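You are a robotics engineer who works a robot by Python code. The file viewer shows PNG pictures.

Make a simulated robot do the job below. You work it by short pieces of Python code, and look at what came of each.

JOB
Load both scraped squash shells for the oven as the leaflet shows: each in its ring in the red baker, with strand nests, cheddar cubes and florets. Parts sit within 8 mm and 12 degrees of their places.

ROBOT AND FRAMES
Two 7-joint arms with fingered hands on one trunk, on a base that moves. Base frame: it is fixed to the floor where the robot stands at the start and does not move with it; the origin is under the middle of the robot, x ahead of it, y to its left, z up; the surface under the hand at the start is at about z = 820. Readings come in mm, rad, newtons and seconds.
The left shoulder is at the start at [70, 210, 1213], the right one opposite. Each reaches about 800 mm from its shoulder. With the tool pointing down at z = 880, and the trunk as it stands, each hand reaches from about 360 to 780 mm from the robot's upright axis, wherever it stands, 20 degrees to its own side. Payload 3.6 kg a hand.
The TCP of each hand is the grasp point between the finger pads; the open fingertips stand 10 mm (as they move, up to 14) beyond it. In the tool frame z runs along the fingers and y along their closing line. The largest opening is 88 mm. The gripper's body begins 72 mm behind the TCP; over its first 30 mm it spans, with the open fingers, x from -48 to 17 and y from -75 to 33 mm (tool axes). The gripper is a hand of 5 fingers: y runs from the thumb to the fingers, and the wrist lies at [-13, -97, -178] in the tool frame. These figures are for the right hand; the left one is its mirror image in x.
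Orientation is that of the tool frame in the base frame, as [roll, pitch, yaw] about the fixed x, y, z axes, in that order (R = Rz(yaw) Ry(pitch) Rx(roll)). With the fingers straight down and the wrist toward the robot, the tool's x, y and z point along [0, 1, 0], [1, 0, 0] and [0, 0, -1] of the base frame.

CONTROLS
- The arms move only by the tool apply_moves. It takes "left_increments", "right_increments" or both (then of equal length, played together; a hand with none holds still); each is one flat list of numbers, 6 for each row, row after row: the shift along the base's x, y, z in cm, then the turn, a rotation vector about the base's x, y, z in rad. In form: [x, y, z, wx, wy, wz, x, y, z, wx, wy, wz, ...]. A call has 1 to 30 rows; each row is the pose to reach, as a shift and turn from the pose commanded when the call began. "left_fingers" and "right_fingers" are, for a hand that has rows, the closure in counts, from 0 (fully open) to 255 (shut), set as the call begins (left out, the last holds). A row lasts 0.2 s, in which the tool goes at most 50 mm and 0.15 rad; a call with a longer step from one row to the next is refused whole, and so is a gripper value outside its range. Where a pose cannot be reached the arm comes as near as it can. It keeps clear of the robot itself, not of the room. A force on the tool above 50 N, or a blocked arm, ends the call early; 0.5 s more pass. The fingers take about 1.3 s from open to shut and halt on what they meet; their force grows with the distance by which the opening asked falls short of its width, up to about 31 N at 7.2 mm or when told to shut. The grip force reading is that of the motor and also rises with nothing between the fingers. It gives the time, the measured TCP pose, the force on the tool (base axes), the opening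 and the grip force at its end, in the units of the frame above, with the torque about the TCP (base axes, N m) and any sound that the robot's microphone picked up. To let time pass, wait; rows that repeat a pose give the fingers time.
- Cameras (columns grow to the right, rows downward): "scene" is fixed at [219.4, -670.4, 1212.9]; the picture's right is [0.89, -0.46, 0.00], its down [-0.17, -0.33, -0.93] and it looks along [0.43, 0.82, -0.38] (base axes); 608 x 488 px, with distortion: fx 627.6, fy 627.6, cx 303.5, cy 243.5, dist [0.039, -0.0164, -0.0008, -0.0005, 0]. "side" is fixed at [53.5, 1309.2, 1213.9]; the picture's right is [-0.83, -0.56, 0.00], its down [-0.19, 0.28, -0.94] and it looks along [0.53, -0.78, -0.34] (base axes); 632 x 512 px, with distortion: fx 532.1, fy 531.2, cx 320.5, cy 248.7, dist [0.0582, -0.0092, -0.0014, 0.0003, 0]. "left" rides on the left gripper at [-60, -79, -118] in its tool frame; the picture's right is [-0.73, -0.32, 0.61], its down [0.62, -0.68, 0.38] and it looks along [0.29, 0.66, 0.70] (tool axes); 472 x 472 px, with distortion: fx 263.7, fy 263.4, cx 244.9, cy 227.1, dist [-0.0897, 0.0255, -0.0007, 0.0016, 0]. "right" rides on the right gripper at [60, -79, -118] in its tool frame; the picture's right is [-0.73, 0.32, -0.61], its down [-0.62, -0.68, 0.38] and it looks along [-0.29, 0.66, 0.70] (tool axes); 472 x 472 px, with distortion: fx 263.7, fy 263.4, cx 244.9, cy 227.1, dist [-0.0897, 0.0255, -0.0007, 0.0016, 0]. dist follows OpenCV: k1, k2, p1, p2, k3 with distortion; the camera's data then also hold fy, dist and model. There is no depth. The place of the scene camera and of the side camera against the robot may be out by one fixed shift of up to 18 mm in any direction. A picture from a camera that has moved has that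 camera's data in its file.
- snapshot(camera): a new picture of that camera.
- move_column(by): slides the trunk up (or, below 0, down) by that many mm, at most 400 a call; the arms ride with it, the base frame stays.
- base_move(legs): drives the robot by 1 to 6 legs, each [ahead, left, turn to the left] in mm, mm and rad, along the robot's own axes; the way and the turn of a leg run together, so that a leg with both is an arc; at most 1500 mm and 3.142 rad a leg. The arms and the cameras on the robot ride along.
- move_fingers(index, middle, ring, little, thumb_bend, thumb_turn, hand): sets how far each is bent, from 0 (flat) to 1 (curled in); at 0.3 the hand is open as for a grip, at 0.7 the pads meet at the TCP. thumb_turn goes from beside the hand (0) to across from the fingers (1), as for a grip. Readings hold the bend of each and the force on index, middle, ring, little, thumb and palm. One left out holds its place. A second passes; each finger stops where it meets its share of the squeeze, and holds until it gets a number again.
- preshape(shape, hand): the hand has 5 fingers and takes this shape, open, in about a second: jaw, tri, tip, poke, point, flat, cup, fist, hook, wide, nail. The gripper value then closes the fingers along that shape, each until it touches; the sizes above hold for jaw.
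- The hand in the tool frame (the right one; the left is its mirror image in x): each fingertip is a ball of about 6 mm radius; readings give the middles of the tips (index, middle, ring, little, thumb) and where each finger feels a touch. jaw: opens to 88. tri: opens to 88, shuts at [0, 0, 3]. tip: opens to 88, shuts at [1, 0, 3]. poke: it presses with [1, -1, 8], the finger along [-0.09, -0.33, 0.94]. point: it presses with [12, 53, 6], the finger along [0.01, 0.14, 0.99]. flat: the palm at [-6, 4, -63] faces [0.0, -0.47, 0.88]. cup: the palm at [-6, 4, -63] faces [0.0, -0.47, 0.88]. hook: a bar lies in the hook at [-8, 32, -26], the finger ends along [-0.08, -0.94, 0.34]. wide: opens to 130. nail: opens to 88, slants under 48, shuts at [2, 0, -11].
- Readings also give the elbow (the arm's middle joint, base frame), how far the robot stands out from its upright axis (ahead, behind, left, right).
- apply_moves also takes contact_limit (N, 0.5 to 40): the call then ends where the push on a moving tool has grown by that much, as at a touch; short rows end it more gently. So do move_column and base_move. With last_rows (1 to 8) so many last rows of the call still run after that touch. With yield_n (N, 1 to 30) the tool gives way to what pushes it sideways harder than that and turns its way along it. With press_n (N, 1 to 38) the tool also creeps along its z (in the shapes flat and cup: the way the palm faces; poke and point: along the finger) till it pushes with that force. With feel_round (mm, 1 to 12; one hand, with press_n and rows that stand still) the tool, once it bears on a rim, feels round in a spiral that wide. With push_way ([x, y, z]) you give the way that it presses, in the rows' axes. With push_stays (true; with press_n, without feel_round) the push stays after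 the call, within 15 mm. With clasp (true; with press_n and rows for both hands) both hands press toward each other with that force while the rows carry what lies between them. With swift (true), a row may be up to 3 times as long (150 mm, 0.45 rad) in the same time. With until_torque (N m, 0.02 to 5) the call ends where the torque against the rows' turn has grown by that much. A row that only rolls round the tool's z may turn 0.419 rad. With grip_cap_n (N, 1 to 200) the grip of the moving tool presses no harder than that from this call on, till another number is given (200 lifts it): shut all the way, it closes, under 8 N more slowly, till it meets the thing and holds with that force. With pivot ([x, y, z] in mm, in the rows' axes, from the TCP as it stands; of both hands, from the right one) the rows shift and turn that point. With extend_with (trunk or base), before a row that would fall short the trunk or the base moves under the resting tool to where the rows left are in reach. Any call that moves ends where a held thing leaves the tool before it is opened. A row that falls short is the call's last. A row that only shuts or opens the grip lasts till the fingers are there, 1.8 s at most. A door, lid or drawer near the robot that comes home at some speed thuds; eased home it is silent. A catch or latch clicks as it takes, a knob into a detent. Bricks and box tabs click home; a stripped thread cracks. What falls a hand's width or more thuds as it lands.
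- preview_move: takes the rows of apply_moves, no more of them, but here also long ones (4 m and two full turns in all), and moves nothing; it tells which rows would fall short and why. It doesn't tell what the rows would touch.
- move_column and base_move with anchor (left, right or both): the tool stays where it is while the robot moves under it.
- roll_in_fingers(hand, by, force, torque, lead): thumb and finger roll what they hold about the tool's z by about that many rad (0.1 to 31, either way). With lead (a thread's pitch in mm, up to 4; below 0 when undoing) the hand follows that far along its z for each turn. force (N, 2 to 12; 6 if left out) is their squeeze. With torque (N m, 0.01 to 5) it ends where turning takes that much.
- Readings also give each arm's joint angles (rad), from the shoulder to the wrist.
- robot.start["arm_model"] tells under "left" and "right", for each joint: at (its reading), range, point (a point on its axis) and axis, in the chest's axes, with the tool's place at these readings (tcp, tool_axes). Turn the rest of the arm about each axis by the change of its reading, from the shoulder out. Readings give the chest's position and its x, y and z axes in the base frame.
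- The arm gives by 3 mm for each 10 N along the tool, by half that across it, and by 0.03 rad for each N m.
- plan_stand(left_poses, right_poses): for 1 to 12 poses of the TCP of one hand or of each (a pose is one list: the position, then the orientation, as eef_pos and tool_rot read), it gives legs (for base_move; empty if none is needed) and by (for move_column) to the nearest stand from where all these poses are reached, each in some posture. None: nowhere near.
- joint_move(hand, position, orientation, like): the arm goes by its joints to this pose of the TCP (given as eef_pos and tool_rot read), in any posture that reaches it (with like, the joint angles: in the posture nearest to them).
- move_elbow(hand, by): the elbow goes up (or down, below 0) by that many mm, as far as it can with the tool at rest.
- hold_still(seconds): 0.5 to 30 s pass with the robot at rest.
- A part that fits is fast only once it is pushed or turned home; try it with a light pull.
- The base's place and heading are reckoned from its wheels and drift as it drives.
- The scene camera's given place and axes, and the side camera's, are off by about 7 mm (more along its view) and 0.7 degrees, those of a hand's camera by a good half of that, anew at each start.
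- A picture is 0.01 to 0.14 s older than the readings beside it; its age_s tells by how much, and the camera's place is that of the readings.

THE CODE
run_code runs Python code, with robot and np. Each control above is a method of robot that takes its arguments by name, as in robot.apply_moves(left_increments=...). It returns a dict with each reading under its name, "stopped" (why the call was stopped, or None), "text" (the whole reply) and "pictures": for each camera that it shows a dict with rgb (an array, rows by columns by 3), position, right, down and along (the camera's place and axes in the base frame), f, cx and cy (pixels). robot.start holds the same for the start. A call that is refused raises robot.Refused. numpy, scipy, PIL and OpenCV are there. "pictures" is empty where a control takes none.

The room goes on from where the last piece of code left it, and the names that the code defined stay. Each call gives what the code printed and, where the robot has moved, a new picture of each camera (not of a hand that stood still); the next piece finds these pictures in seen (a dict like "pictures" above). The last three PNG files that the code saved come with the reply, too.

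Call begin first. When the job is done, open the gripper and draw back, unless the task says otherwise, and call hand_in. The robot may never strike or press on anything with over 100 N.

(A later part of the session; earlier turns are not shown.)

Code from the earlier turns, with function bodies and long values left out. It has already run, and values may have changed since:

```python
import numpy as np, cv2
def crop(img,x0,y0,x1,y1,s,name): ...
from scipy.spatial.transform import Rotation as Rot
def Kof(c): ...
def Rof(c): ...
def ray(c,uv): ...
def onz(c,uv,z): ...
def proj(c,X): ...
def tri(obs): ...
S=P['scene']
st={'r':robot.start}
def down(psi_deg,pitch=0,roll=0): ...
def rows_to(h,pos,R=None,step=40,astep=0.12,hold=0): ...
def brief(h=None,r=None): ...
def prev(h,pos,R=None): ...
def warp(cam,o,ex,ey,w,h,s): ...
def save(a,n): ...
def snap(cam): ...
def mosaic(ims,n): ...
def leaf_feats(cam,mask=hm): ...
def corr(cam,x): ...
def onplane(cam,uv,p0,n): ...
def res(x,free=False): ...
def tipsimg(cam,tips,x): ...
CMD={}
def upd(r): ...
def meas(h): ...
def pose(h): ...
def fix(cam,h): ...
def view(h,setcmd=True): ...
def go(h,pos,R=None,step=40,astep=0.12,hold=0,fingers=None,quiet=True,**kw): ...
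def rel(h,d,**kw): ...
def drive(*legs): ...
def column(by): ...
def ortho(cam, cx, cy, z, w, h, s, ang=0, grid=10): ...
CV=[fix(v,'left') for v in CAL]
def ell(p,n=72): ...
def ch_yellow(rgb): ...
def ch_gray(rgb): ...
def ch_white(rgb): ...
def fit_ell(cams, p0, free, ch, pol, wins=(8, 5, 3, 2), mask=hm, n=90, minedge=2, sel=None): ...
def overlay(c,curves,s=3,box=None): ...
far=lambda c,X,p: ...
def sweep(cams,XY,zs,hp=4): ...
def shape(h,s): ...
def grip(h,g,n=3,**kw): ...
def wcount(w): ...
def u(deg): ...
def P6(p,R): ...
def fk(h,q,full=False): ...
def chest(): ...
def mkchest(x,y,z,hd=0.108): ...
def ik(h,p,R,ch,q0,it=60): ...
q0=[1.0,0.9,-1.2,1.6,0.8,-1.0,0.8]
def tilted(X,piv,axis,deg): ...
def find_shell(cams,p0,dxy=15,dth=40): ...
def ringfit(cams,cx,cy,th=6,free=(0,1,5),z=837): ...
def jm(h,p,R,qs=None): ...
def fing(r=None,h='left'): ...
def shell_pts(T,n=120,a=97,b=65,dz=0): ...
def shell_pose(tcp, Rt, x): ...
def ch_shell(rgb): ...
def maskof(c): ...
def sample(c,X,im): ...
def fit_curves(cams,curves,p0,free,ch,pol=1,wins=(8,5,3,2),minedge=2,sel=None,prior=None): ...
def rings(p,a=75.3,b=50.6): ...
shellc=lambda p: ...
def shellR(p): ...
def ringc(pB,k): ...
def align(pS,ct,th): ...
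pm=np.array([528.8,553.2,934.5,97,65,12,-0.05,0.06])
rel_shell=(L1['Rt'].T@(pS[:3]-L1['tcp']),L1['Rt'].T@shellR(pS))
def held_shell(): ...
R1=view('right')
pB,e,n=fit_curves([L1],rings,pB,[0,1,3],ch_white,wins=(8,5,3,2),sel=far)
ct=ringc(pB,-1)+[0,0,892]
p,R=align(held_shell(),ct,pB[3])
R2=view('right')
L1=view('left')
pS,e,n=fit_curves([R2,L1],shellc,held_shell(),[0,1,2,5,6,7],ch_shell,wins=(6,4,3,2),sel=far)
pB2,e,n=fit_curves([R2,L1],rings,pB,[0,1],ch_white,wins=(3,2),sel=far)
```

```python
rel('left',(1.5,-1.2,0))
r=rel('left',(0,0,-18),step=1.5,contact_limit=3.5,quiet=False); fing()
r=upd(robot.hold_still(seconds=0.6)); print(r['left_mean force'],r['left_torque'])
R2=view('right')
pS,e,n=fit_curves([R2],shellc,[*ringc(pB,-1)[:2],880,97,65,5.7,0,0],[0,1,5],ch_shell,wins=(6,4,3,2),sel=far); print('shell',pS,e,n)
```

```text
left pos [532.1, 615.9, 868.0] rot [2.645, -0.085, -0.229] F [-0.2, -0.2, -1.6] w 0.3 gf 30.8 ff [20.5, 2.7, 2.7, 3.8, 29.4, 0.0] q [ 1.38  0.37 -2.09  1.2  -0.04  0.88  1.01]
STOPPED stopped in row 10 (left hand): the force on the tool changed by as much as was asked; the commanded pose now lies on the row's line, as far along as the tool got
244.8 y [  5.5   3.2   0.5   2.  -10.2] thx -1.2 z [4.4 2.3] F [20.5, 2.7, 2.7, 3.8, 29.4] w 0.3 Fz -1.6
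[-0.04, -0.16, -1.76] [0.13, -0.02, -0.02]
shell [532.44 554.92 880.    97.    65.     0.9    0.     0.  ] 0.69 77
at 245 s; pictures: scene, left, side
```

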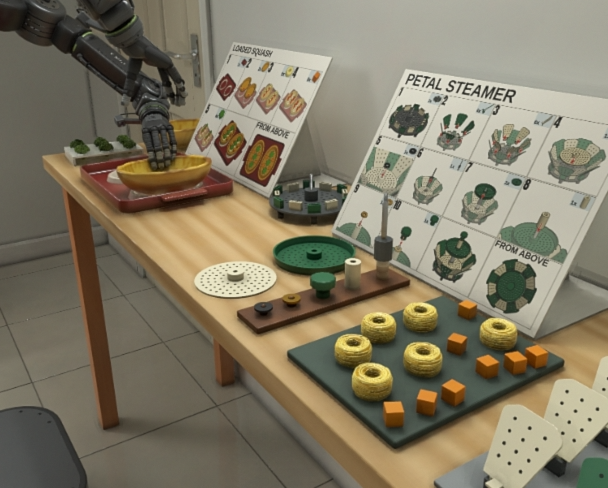

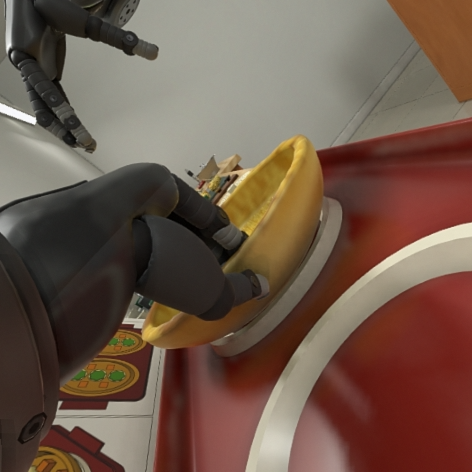

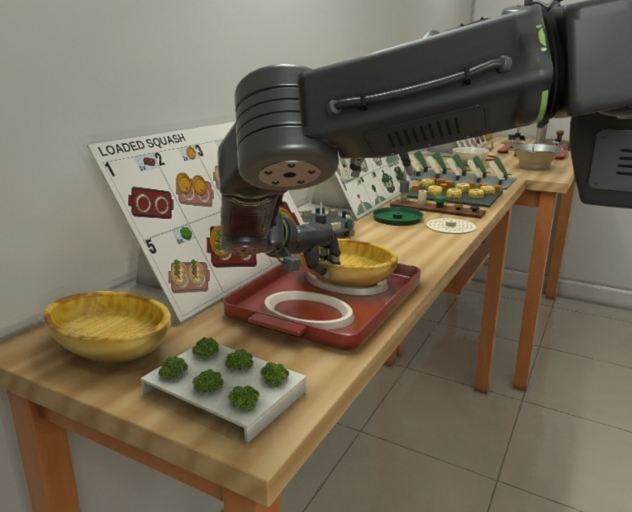

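```python
L1=view('left')
r=rel('left',(0,0,-1.5),step=1,hold=1); fing()
grip('left',wcount(12),n=3); fing(); r=grip('left',wcount(28),n=3); fing()
r=rel('left',(0,2,30),step=6,quiet=False)
rel('left',(0,10,50),step=15)
R2=view('right')
go('right',(450,350,1100),down(10))
go('left',(560,690,980),down(-60,-5),quiet=False); A1=view('left')
go('left',(520,660,1000),down(-20,0)); A2=view('left')
go('left',(540,580,1000),down(25,0)); A3=view('left')
pS,e,n=fit_curves([A1,A2,A3,R2],shellc,[*ringc(pB,-1)[:2],880,97,65,5.7,0,0],[0,1,2,5,6,7],ch_shell,wins=(6,4,3,2),sel=far); print('shell',pS,np.degrees(pS[6:]),e,n,'ring',ringc(pB,-1))
save(mosaic([overlay(v,shellc(pS)+rings(pB)[1:],2) for v in (A1,A2,A3,R2)],2),'c.png')
```

```text
246.1 y [  5.5   3.2   0.5   0.3 -10.2] thx -1.2 z [4.4 2.3] F [20.6, 2.7, 2.5, 3.5, 29.2] w 0.3 Fz -0.3
247.7 y [ 11.6  12.3  11.9  14.2 -12.6] thx 0.1 z [2.6 3.5] F [0.1, 0.0, 0.1, 0.0, 0.0] w 11.9 Fz -0.6
248.9 y [ 20.   20.1  20.9  22.  -21.5] thx 1.0 z [3.3 3.3] F [0.1, 0.0, 0.1, 0.1, 0.0] w 27.5 Fz -0.1
left pos [533.2, 617.2, 896.6] rot [2.645, -0.085, -0.229] F [-0.4, -0.9, -0.5] w 27.5 gf 0.1 ff [0.0, 0.0, 0.0, 0.0, 0.0, 0.1] q [ 1.44  0.41 -2.09  1.28 -0.04  0.86  1.06]
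OFF TARGET 73.6 0.058 time_s: 253.2
left pos [559.0, 691.1, 980.5] rot [3.056, -0.004, 0.523] F [0.0, 0.9, -0.1] w 27.5 gf 0.0 ff [0.0, 0.0, 0.1, 0.0, 0.1, 0.0] q [ 2.11  0.41 -2.56  1.81 -0.06  0.15  1.94]
OFF TARGET 44.4 0.572 time_s: 256.3
OFF TARGET 105.6 1.343 time_s: 256.9
shell [532.64 558.25 880.45  97.    65.     7.93   0.05  -0.04] [ 2.68 -2.43] 0.8 273 ring [534.3  556.26   0.  ]
at 257 s; pictures: scene, right, left, side, c.png
```

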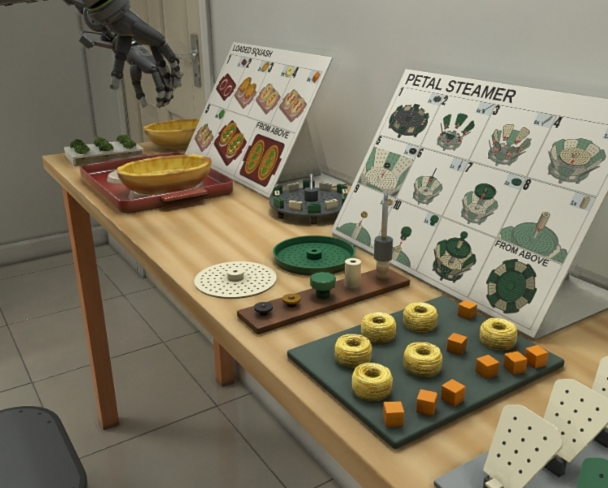

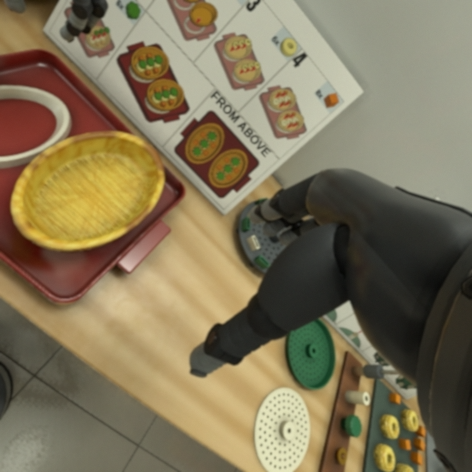

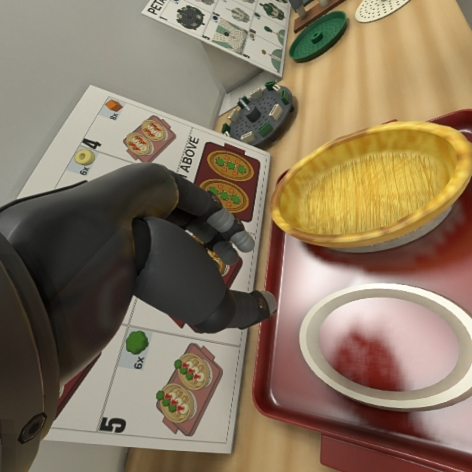

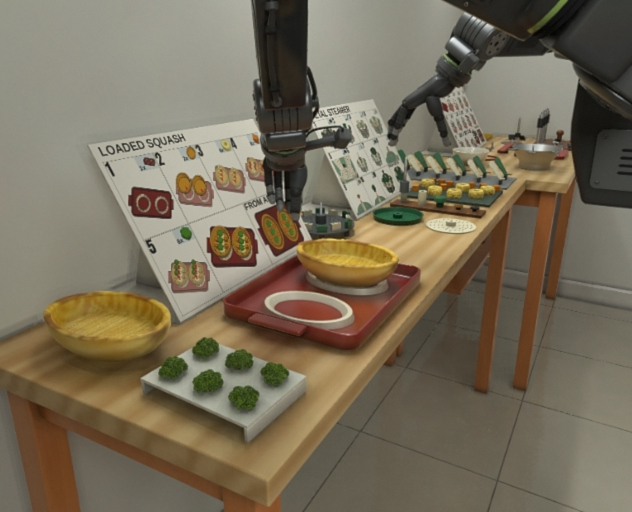

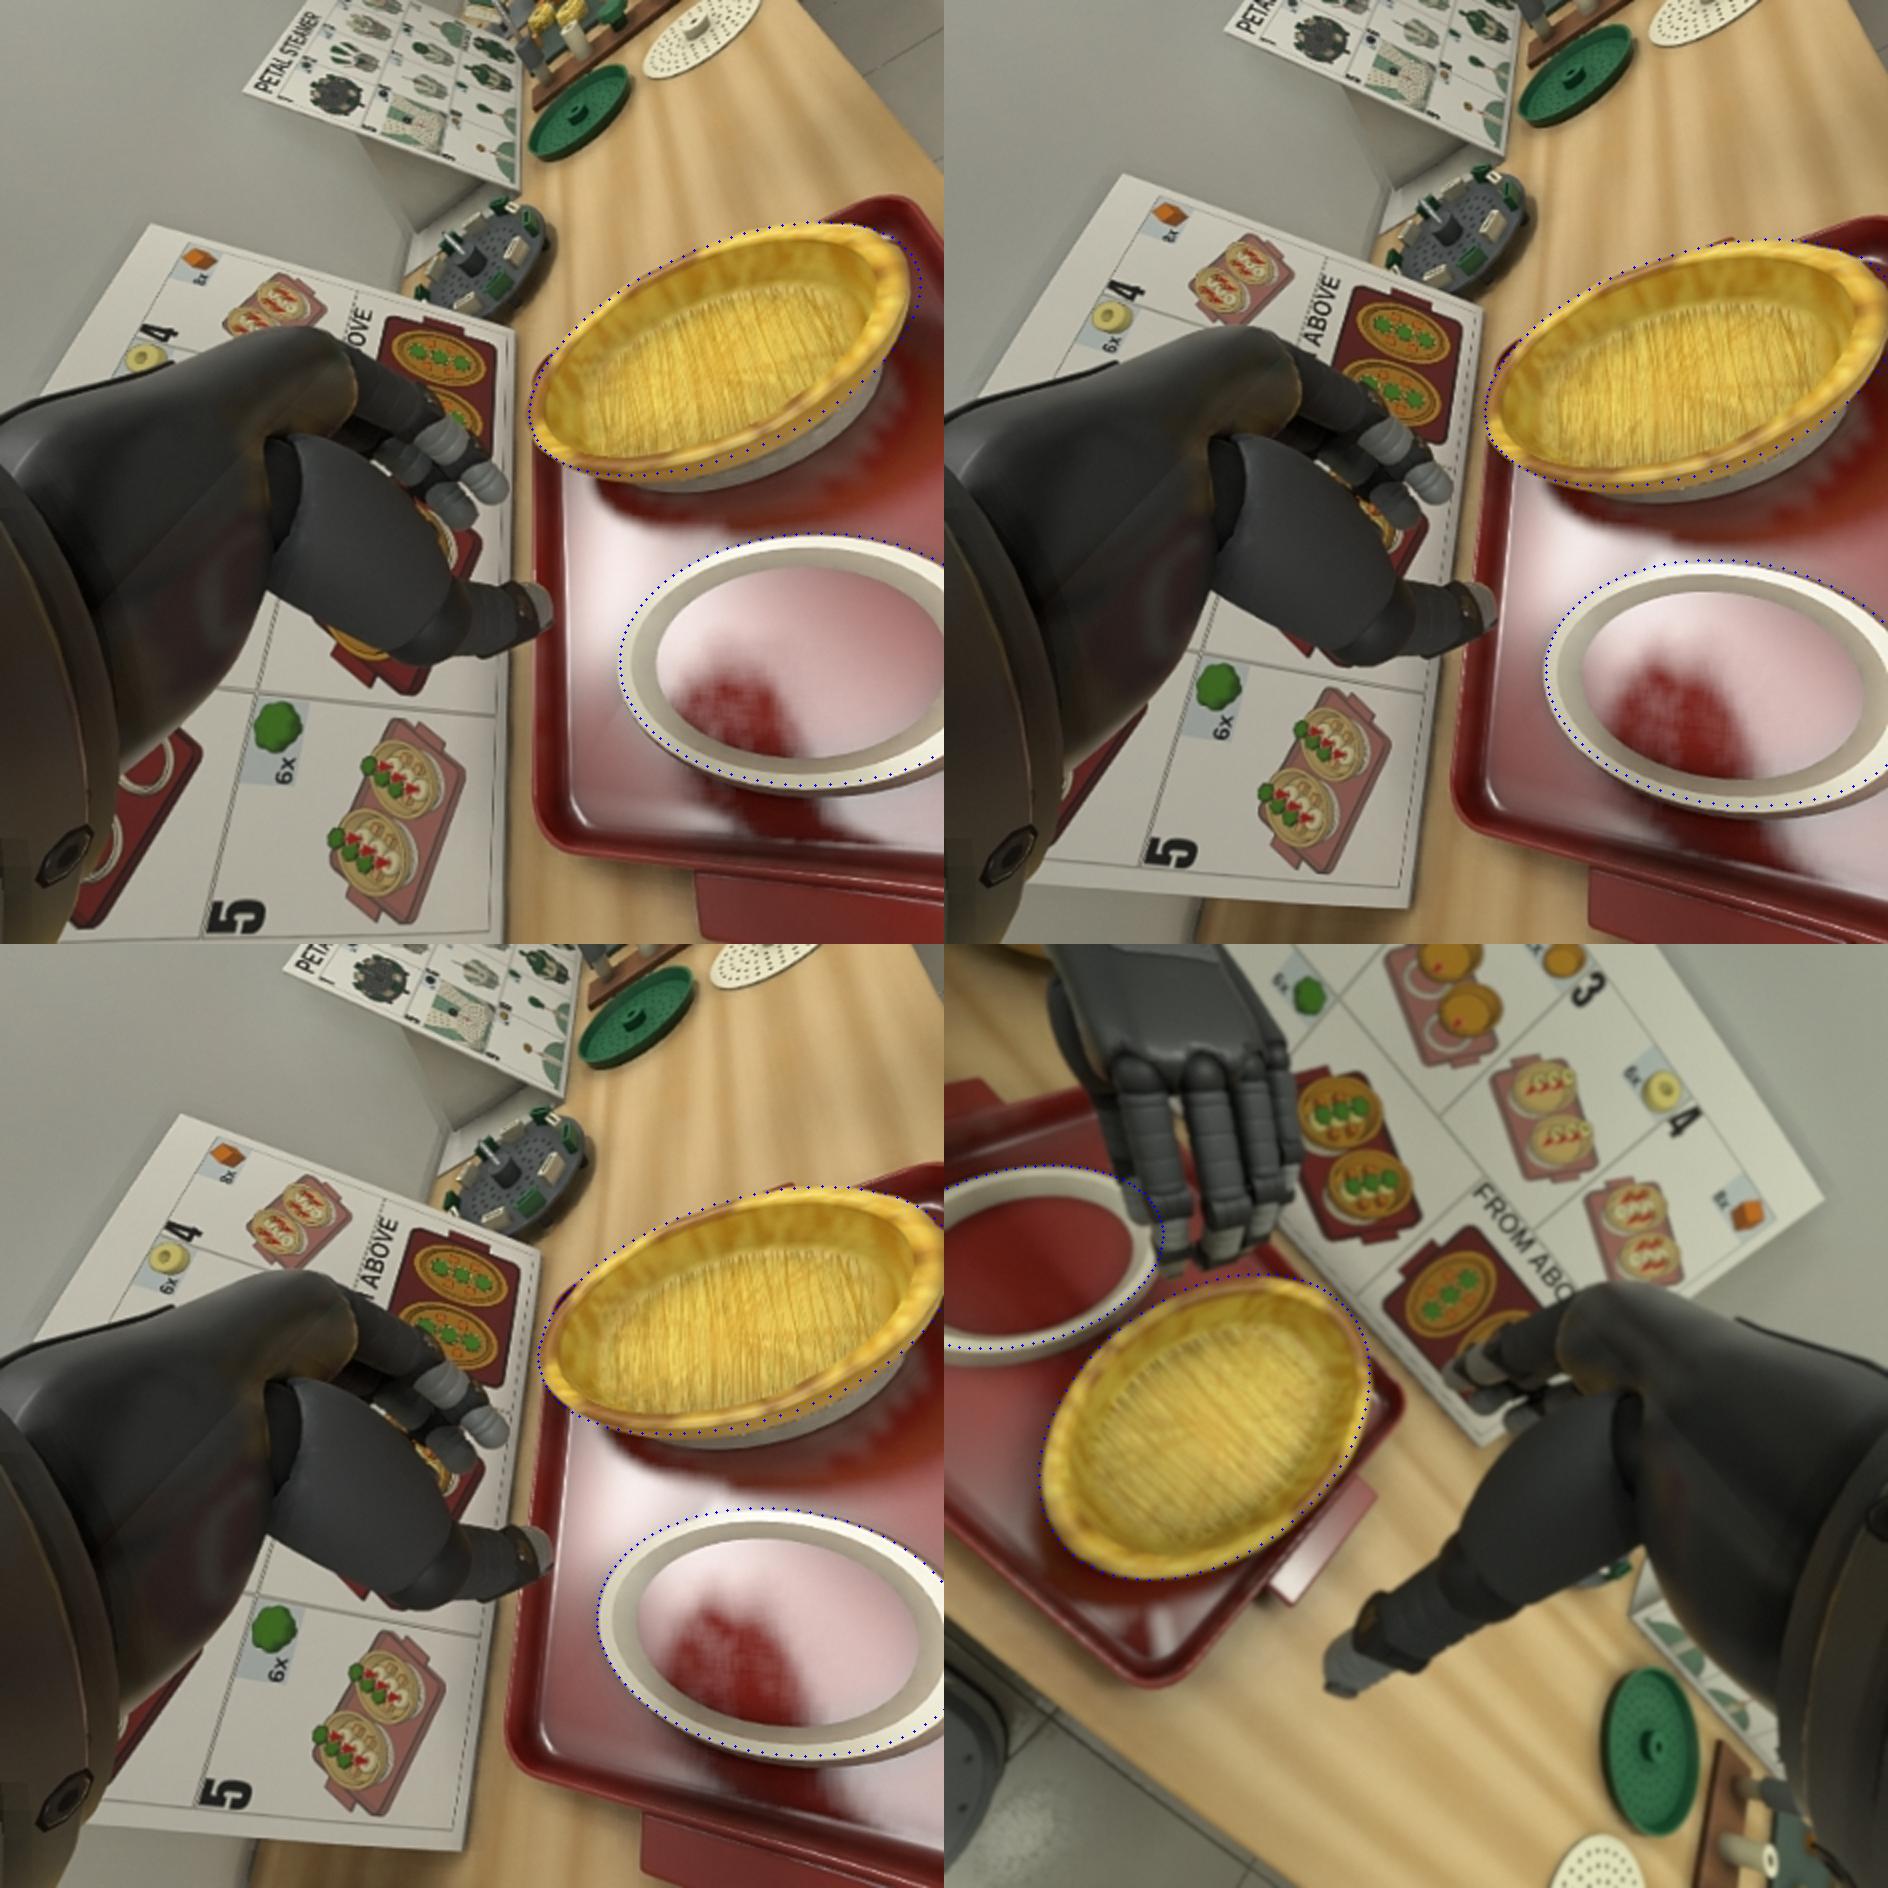

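```python
class Off(Exception): pass
_go=go
def go(h,pos,R=None,strict=True,**kw):
    if R is None: R=pose(h)[1]
    r=_go0(h,pos,R,**kw)
    if strict and not r['stopped'] and 'press_n' not in kw and h not in CMD: brief(h); raise Off('fell short')
    if strict and r['stopped'] and 'contact_limit' not in kw: raise Off(r['stopped'])
    return r
def _go0(h,pos,R,step=40,astep=0.12,hold=0,fingers=None,quiet=True,**kw):
    pos=np.array(pos,float); rows=rows_to(h,pos,R,step,astep,hold)
    if len(rows)>30:
        p0,R0=pose(h); k=rows[min(24,len(rows)-hold-2)]
        r=_go0(h,p0+k[:3]*10,Rot.from_rotvec(k[3:]).as_matrix()@R0,step*1.01,astep*1.01,0,fingers,True,**kw)
        if r['stopped'] or h not in CMD: return r
        return _go0(h,pos,R,step,astep,hold,fingers,quiet,**kw)
    a={h+'_increments':[float(x) for x in rows.ravel()]}
    if fingers is not None: a[h+'_fingers']=int(fingers)
    r=upd(robot.apply_moves(**a,**kw))
    err=np.linalg.norm(meas(h)[0]-pos); aerr=Rot.from_matrix(meas(h)[1]@R.T).magnitude()
    if r['stopped'] or 'press_n' in kw: CMD.pop(h,None)
    elif err>6.5 or aerr>0.04:
        CMD.pop(h,None); print('OFF TARGET',h,round(err,1),round(aerr,3))
    else: CMD[h]=(pos,R)
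    if not quiet: brief(h)
    if r['stopped']: print('  stop:',r['stopped'][:90])
    return r
def elbow(h,by):
    r=upd(robot.move_elbow(hand=h,by=float(by))); print('elbow',r[h+'_elbow'],np.round(r[h+'_joint angles'],2),r['stopped']); return r
column(70); brief()
drive([-40,0,0])
elbow('left',-250); elbow('right',-150)
go('left',(520,740,1030),down(0),quiet=False); print(st['r']['left_elbow'],st['r']['chest position'])
```

```text
left pos [551.8, 685.6, 1053.4] rot [3.074, 0.015, 0.663] F [1.2, 0.4, -0.7] w 27.5 gf 0.0 ff [0.0, 0.1, 0.1, 0.1, 0.0, 0.1] q [ 2.15  0.38 -2.57  1.88 -0.97  0.05  3.01]
right pos [474.8, 410.8, 1134.1] rot [-3.099, 0.002, 1.784] F [-0.1, 0.7, -0.3] w 87.6 gf 0.1 ff [0.0, 0.0, 0.0, 0.0, 0.1, 0.0] q [ 1.94  1.32 -1.83  2.51  1.16 -1.29  1.16]
base [18.2, 583.0, 0.109] None
elbow [305.7, 925.4, 1426.9] [ 2.15  0.38 -2.57  1.88 -0.97  0.06  3.01] None
elbow [244.5, 102.5, 1285.6] [ 1.54  1.32 -1.38  2.51  1.16 -1.39  1.12] None
OFF TARGET left 63.8 0.895
left pos [515.7, 681.4, 1054.8] rot [3.071, 0.023, 0.678] F [-0.2, 0.2, -1.0] w 27.5 gf 0.0 ff [0.0, 0.0, 0.1, 0.0, 0.1, 0.0] q [ 2.16  0.39 -2.57  1.88 -0.96  0.05  3.  ]
left pos [515.7, 681.4, 1054.8] rot [3.071, 0.023, 0.678] F [-0.2, 0.2, -1.0] w 27.5 gf 0.0 ff [0.0, 0.0, 0.1, 0.0, 0.1, 0.0] q [ 2.16  0.39 -2.57  1.88 -0.96  0.05  3.  ]
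Traceback (most recent call last):
  File "code40", line 33, in <module>
    go('left',(520,740,1030),down(0),quiet=False); print(st['r']['left_elbow'],st['r']['chest position'])
    ~~^^^^^^^^^^^^^^^^^^^^^^^^^^^^^^^^^^^^^^^^^^^
  File "code40", line 7, in go
    if strict and not r['stopped'] and 'press_n' not in kw and h not in CMD: brief(h); raise Off('fell short')
                                                                                       ^^^^^^^^^^^^^^^^^^^^^^^
Off: fell short
at 263 s; pictures: scene, right, left, side
```

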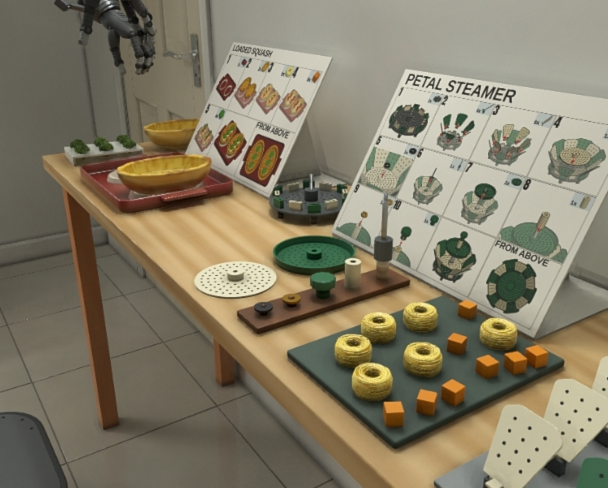

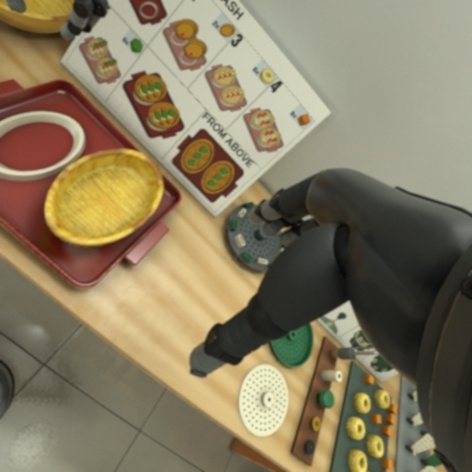

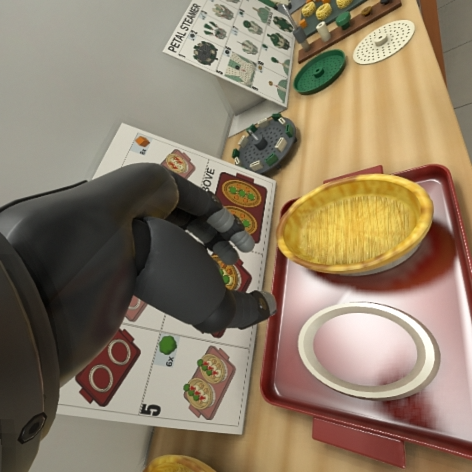

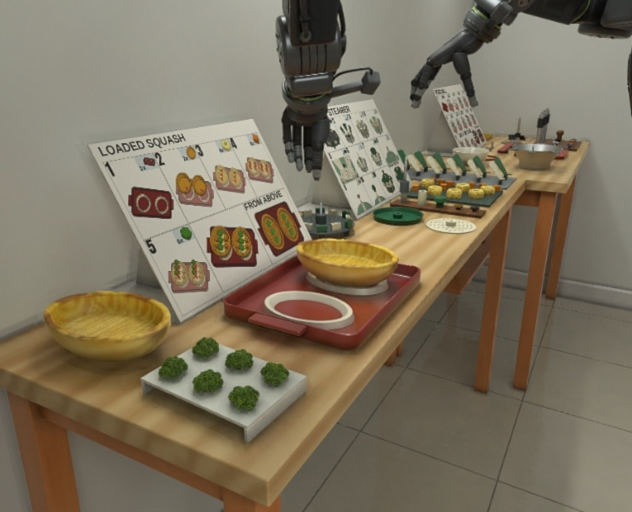

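```python
def jm(h,p,R,qs=None,do=True):
    q,m=ik(h,p,R,chest(),q0 if qs is None else qs)
    qa=np.array(st['r'][h+'_joint angles']); cp,cR=chest()
    path=np.array([cp+cR@fk(h,qa+(q-qa)*t)[0] for t in np.linspace(0,1,15)])
    print('jm q',q,'margin',round(m,2),'path min',path.min(0).round(),'max',path.max(0).round())
    if not do: return
    if m<0.02 or path[:,2].min()<950: raise Off('bad jm')
    r=upd(robot.joint_move(hand=h,position=[float(x) for x in p],orientation=P6(p,R)[3:],like=[float(x) for x in q])); CMD.clear(); print('elbow',r[h+'_elbow'],np.round(r[h+'_joint angles'],2)); return r
jm('left',(540,820,1040),down(6))
go('right',(470,300,1170),down(6))
drive([0,130,0])
go('left',(600,960,1000),down(0),quiet=False); A1=view('left')
go('left',(660,990,980),down(-25,0)); A2=view('left')
save(mosaic([ortho(v,690,930,875,300,300,3,6,50) for v in (A1,A2)],2),'a.png')
```

```text
jm q [ 1.6   0.88 -1.83  1.94  0.87 -1.09  1.29] margin 0.33 path min [ 513.  635. 1040.] max [ 605.  820. 1119.]
elbow [252.3, 1041.0, 1274.7] [ 1.53  0.89 -1.75  1.95  0.84 -1.12  1.28]
base [-2.1, 713.7, 0.112] None
left pos [598.6, 961.5, 1002.4] rot [-3.139, 0.002, 1.571] F [-0.8, 0.5, 0.0] w 27.6 gf 0.1 ff [0.0, 0.0, 0.0, 0.0, 0.0, 0.1] q [ 1.45  0.73 -1.74  1.56  0.94 -0.88  0.98]
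at 271 s; pictures: scene, right, left, side, a.png
```

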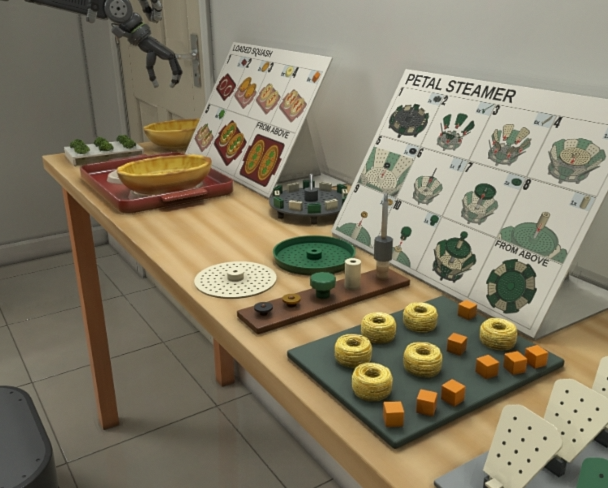

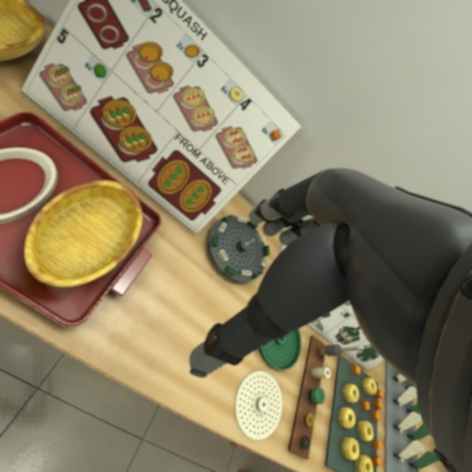

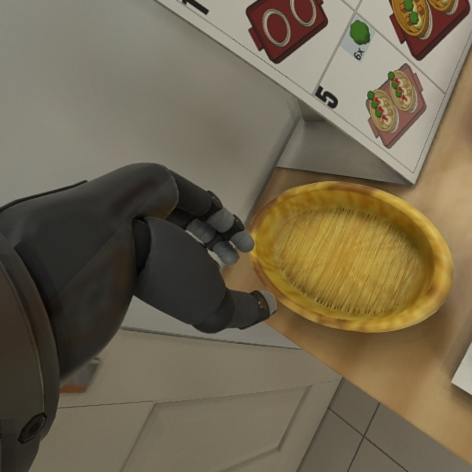

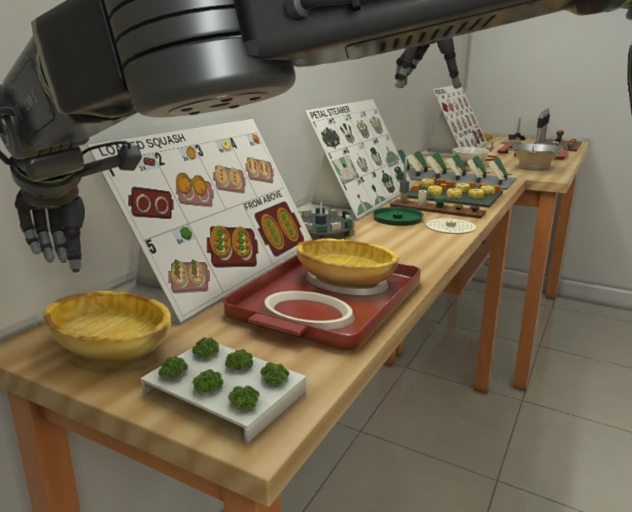

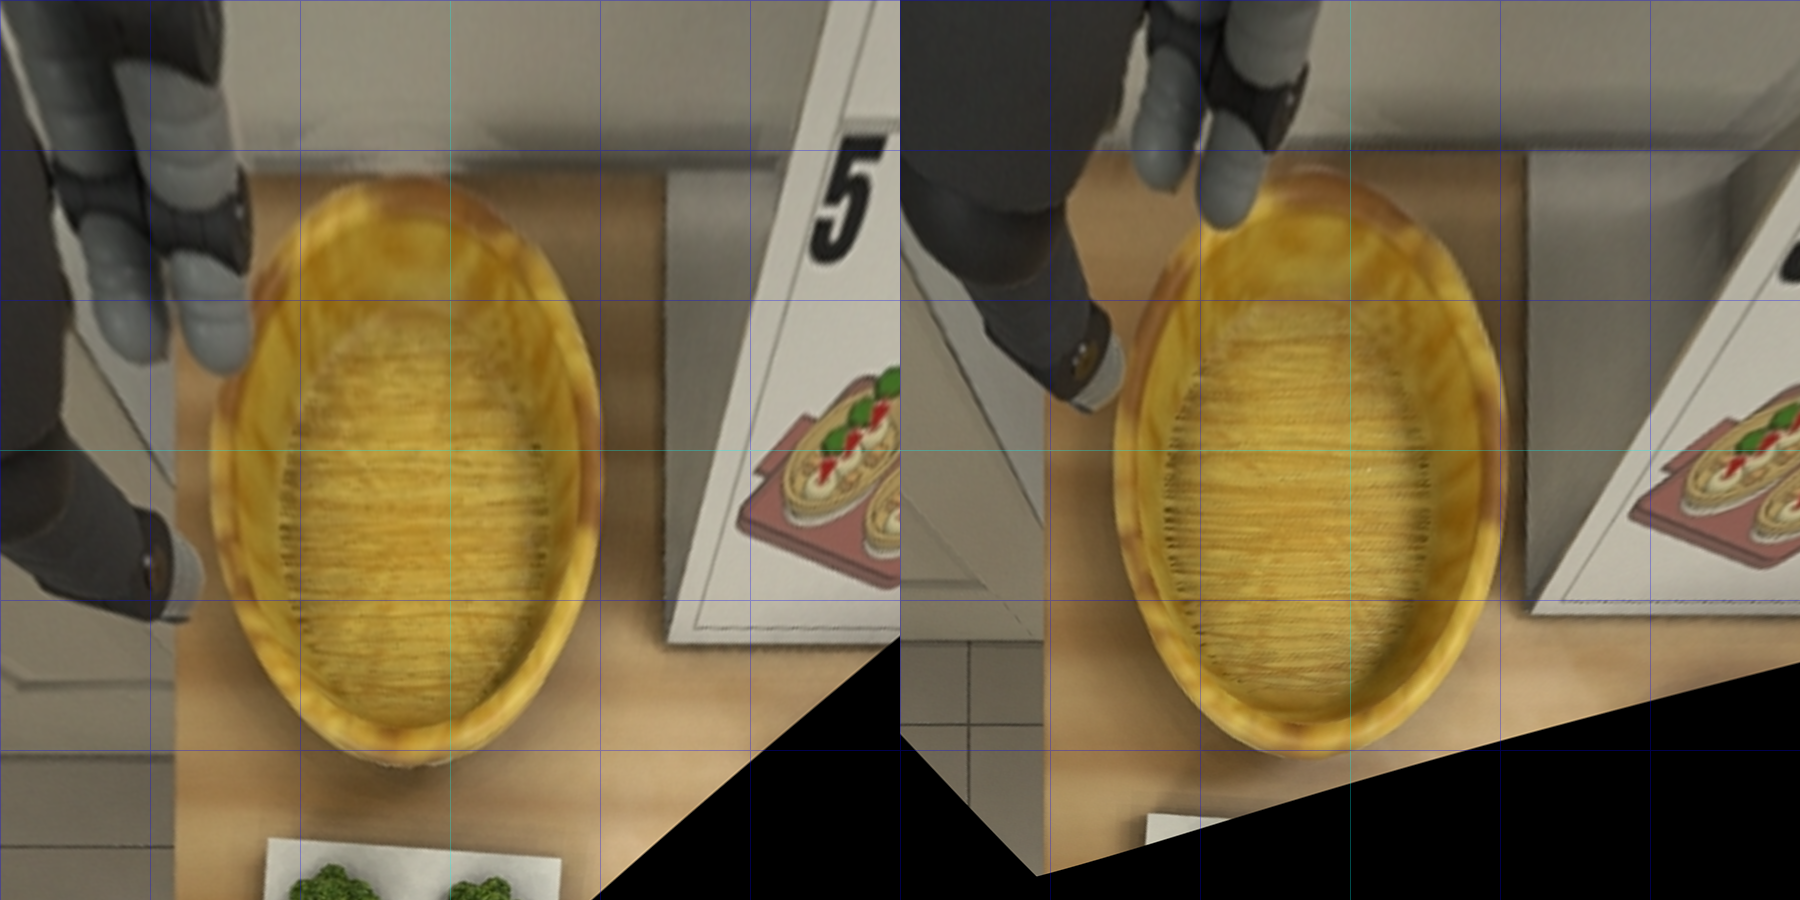

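```python
pS_B,e,n=fit_curves([A1,A2],shellc,[684,943,875.5,97,65,6],[0,1,5],ch_shell,wins=(6,4,3,2),sel=far); print('shellB',pS_B,e,n)
print('wall foot',onz(S,(60,243),0),onz(S,(0,256),0),'orange legs',onz(CV[1],(166,436),0),onz(CV[1],(122,421),0))
print('table end',onz(A2,(250,325),820),onz(A2,(472,450),820),'back',onz(A2,(275,168),820))
GB=np.r_[pS_B[:2],862]+59*u(pS_B[5]+90); print(GB)
def best_ik(h,p,R,ch):
    return max([ik(h,p,R,ch,s) for s in ([1.0,0.9,-1.2,1.6,0.8,-1.0,0.8],[1.4,0.4,-2.1,1.3,0,0.85,1.1],[0.9,0.5,-1.1,1.3,1.9,-0.9,-1.2])],key=lambda t:t[1])
for bx,by,hd in [(60,900,.11),(60,800,.11),(40,950,-.3),(20,1080,-.45),(40,850,-.3),(60,1150,-.6)]:
  for z in (1250,1170):
    ch=mkchest(bx,by,z,hd)
    q,m=best_ik('left',GB,down(-84,-22),ch); q2,m2=best_ik('left',(517,756,868),down(-102,-29),ch)
    print(bx,by,hd,z,'pick',q,round(m,2),'place',q2,round(m2,2))
```

```text
shellB [683.2  942.98 875.5   97.    65.     6.19] 0.76 135
wall foot [ 496.43 2569.48    0.  ] [ 215.85 2524.35    0.  ] orange legs [-118.52 1841.28    0.  ] [-186.71 2302.58    0.  ]
table end [ 745.83 1063.63  820.  ] [ 535.2  1019.25  820.  ] back [852.12 861.9  820.  ]
[ 676.84 1001.64  862.  ]
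60 900 0.11 1250 pick [ 1.11 -0.01 -0.97  0.08  2.03 -1.32 -1.9 ] -9 place [ 1.02 -0.02 -1.61  0.88 -0.67  0.83  1.46] 0.38
60 900 0.11 1170 pick [ 1.28  0.22 -1.63  0.52 -0.5   1.15  1.45] 0.26 place [ 1.21  0.09 -1.68  1.16 -0.62  0.73  1.64] 0.49
60 800 0.11 1250 pick [ 1.12  0.16 -1.01  0.08  2.09 -1.46 -1.97] -9 place [ 1.05  0.27 -1.65  1.11 -0.6   0.87  1.39] 0.54
60 800 0.11 1170 pick [ 1.24  0.18 -1.11  0.11  2.17 -1.51 -1.86] -9 place [ 1.23  0.36 -1.69  1.35 -0.57  0.8   1.56] 0.62
40 950 -0.3 1250 pick [ 1.05  0.75 -1.53  0.89 -0.42  0.87  1.36] 0.54 place [ 1.07  0.43 -1.68  1.23 -0.44  0.53  1.41] 0.83
40 950 -0.3 1170 pick [ 1.2   0.89 -1.57  1.15 -0.52  0.82  1.58] 0.6 place [ 1.29  0.52 -1.78  1.45 -0.42  0.45  1.59] 0.79
20 1080 -0.45 1250 pick [ 1.07  0.69 -1.55  0.88 -0.4   0.69  1.45] 0.72 place [ 1.07  0.19 -1.6   0.82 -0.42  0.57  1.44] 0.59
20 1080 -0.45 1170 pick [ 1.24  0.83 -1.63  1.15 -0.52  0.63  1.7 ] 0.78 place [ 1.28  0.31 -1.74  1.12 -0.38  0.45  1.63] 0.72
40 850 -0.3 1250 pick [ 1.02  0.84 -1.54  0.74 -0.34  1.09  1.22] 0.32 place [ 1.01  0.71 -1.62  1.42 -0.46  0.6   1.35] 0.81
40 850 -0.3 1170 pick [ 1.17  1.02 -1.56  1.04 -0.43  1.02  1.42] 0.39 place [ 1.21  0.81 -1.69  1.63 -0.51  0.55  1.57] 0.86
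60 1150 -0.6 1250 pick [ 1.08  0.87 -1.67  1.24 -0.27  0.38  1.45] 0.9 place [ 1.1   0.24 -1.69  0.94 -0.27  0.36  1.41] 0.64
60 1150 -0.6 1170 pick [ 1.33  0.99 -1.8   1.45 -0.47  0.34  1.77] 0.77 place [ 1.34  0.34 -1.85  1.21 -0.17  0.24  1.55] 0.71
at 271 s; pictures: none, as the robot has not moved
```

```python
def drive_to(x,y,hd):
    bx,by,bh=st['r']['robot x, y, heading']; d=np.array([x-bx,y-by]); cs,sn=np.cos(bh),np.sin(bh)
    legs=[]
    if np.linalg.norm(d)>3: legs.append([cs*d[0]+sn*d[1],-sn*d[0]+cs*d[1],0])
    if abs(hd-bh)>0.012: legs.append([0,0,hd-bh])
    if legs: return drive(*legs)
go('left',(560,930,1090),down(-15))
drive_to(20,980,-0.35)
column(-70); brief(); print(st['r']['chest position'])
go('left',(620,1000,990),down(-30,0)); A1=view('left')
go('left',(670,1040,970),down(-65,-8),quiet=False); A2=view('left')
pS_B,e,n=fit_curves([A1,A2],shellc,pS_B,[0,1,5],ch_shell,wins=(10,6,4,3,2),sel=far); print('shellB',pS_B,e,n)
save(mosaic([overlay(v,shellc(pS_B),2) for v in (A1,A2)],2),'c.png')
```

```text
base [20.3, 984.7, -0.357] None
left pos [614.4, 928.6, 1019.3] rot [3.141, -0.007, 0.844] F [-0.3, 0.4, -0.3] w 27.6 gf 0.0 ff [0.0, 0.1, 0.0, 0.0, 0.0, 0.0] q [ 1.7   0.84 -1.79  1.8   1.18 -0.91  0.75]
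right pos [302.4, 526.1, 1098.7] rot [-3.14, 0.002, 1.215] F [-0.1, 0.7, 0.6] w 87.6 gf 0.1 ff [0.0, 0.1, 0.0, 0.0, 0.1, 0.1] q [ 1.52  1.58 -1.28  2.33  1.28 -1.27  0.79]
[23.1, 980.0, 1217.6]
left pos [669.2, 1041.2, 972.0] rot [3.003, 0.007, 0.44] F [-0.1, 0.1, -0.2] w 27.6 gf 0.0 ff [0.0, 0.1, 0.0, 0.1, 0.0, 0.1] q [ 1.46  1.08 -1.67  1.5   1.94 -0.65 -0.58]
shellB [682.9  945.12 875.5   97.    65.     5.42] 0.49 98
at 280 s; pictures: scene, right, left, side, c.png
```

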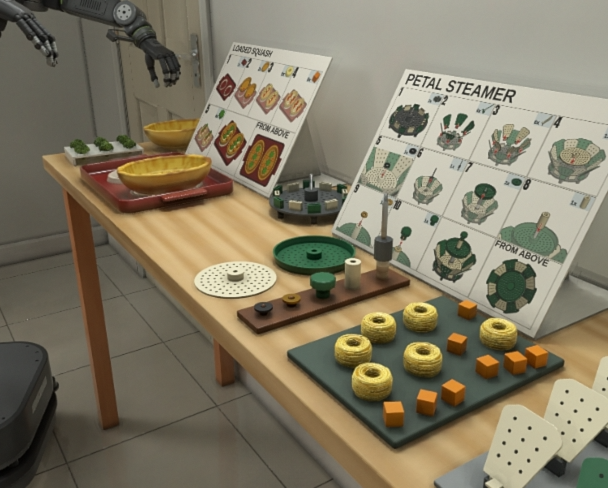

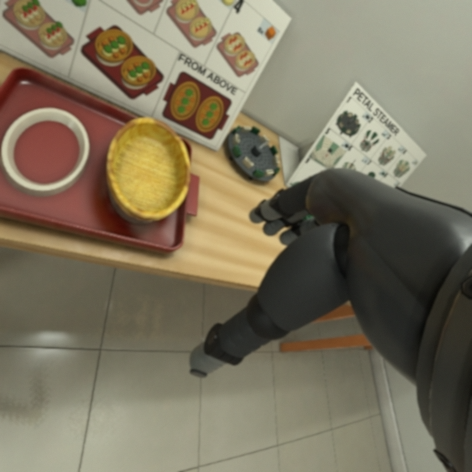

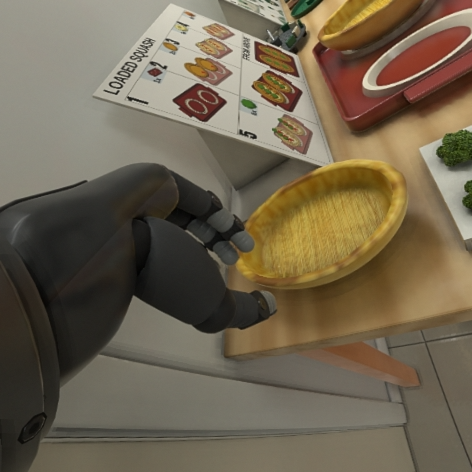

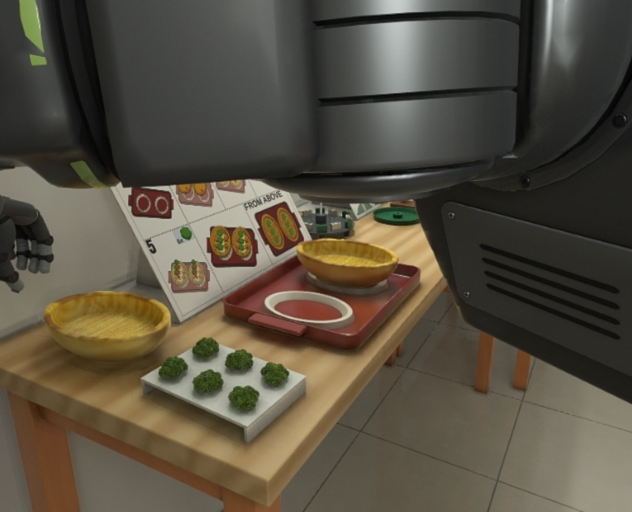

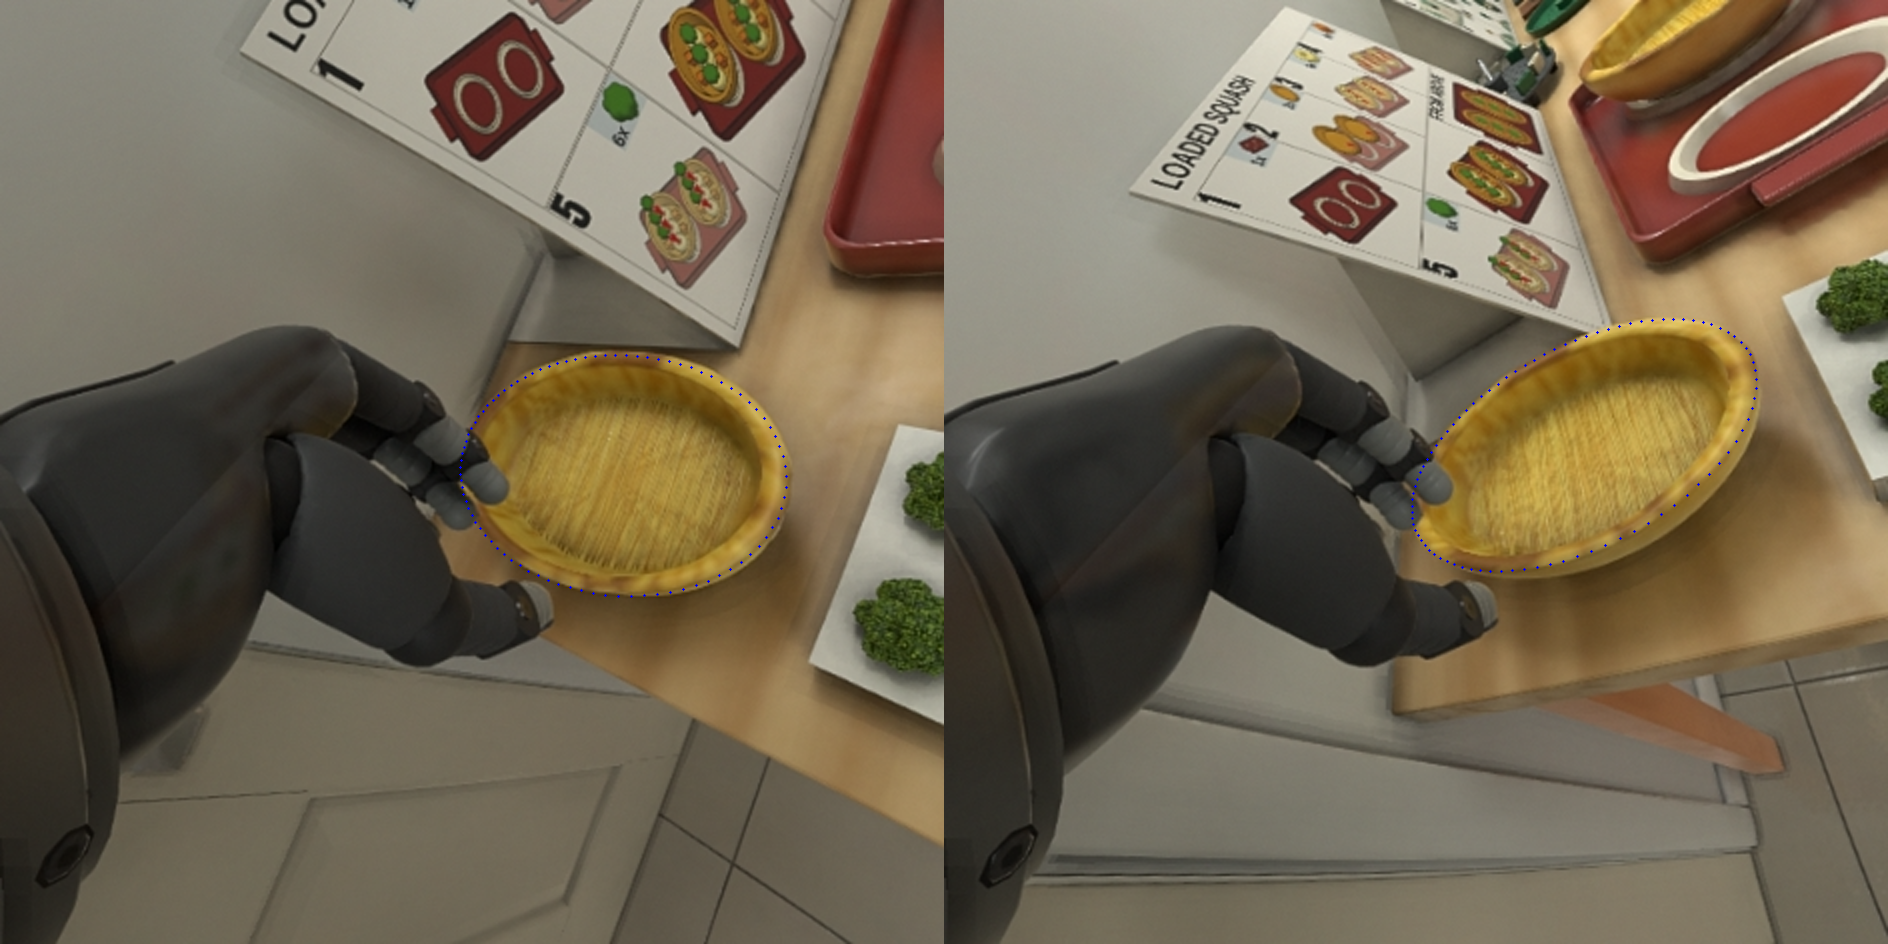

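```python
th=pS_B[5]; GB=np.r_[pS_B[:2],862]+59*u(th+90)+2*u(th); RB=down(th-90-5,-22)
grip('left',wcount(31))
print(prev('left',GB,RB))
go('left',GB+[0,0,70],RB,quiet=False)
go('left',GB+[0,0,25],RB,step=15)
r=go('left',GB,RB,step=5,contact_limit=2,quiet=False)
if not r['stopped']:
    r=grip('left',255,n=6); fing(); r=upd(robot.hold_still(seconds=1)); fing()
    r=rel('left',(0,0,20),step=5); fing(); r=upd(robot.hold_still(seconds=2)); fing(); print(r['left_torque'])
```

```text
every row is in reach
left fingertips at the last pose, as now bent (base frame): [[673.0, 982.0, 867.0], [687.0, 982.0, 867.0], [702.0, 983.0, 869.0], [714.0, 985.0, 880.0], [678.0, 1023.0, 850.0]]
left pos [676.2, 1002.9, 933.1] rot [2.758, -0.001, 0.005] F [-0.3, -0.7, -0.7] w 31.4 gf 0.1 ff [0.1, 0.0, 0.0, 0.0, 0.0, 0.0] q [ 1.16  0.83 -1.35  1.02  2.45 -0.99 -1.49]
left pos [679.3, 1002.4, 861.8] rot [2.76, -0.002, 0.008] F [-0.7, -1.0, 0.6] w 31.4 gf 0.1 ff [0.0, 0.1, 0.0, 0.1, 0.1, 0.1] q [ 1.03  0.7  -1.29  0.78  2.46 -1.04 -1.67]
287.6 y [ 8.3  4.7  4.   7.5 -6.7] thx -3.4 z [5.3 1.3] F [18.9, 7.8, 2.9, 0.2, 29.6] w 0.5 Fz -0.1
288.6 y [ 8.3  6.   4.   6.2 -6.7] thx -3.4 z [5.3 1.3] F [18.5, 7.9, 2.8, 0.5, 29.7] w 0.5 Fz -0.2
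289.9 y [ 8.3  4.8  4.   5.9 -6.7] thx -3.4 z [5.3 1.3] F [21.6, 7.0, 2.3, 1.6, 32.8] w 0.6 Fz -2.6
291.9 y [ 8.3  4.8  4.   5.9 -7.5] thx -1.6 z [5.3 2.1] F [22.2, 8.0, 2.8, 2.0, 34.7] w 0.5 Fz -2.5
[0.15, -0.01, -0.01]
at 292 s; pictures: scene, left, side
```

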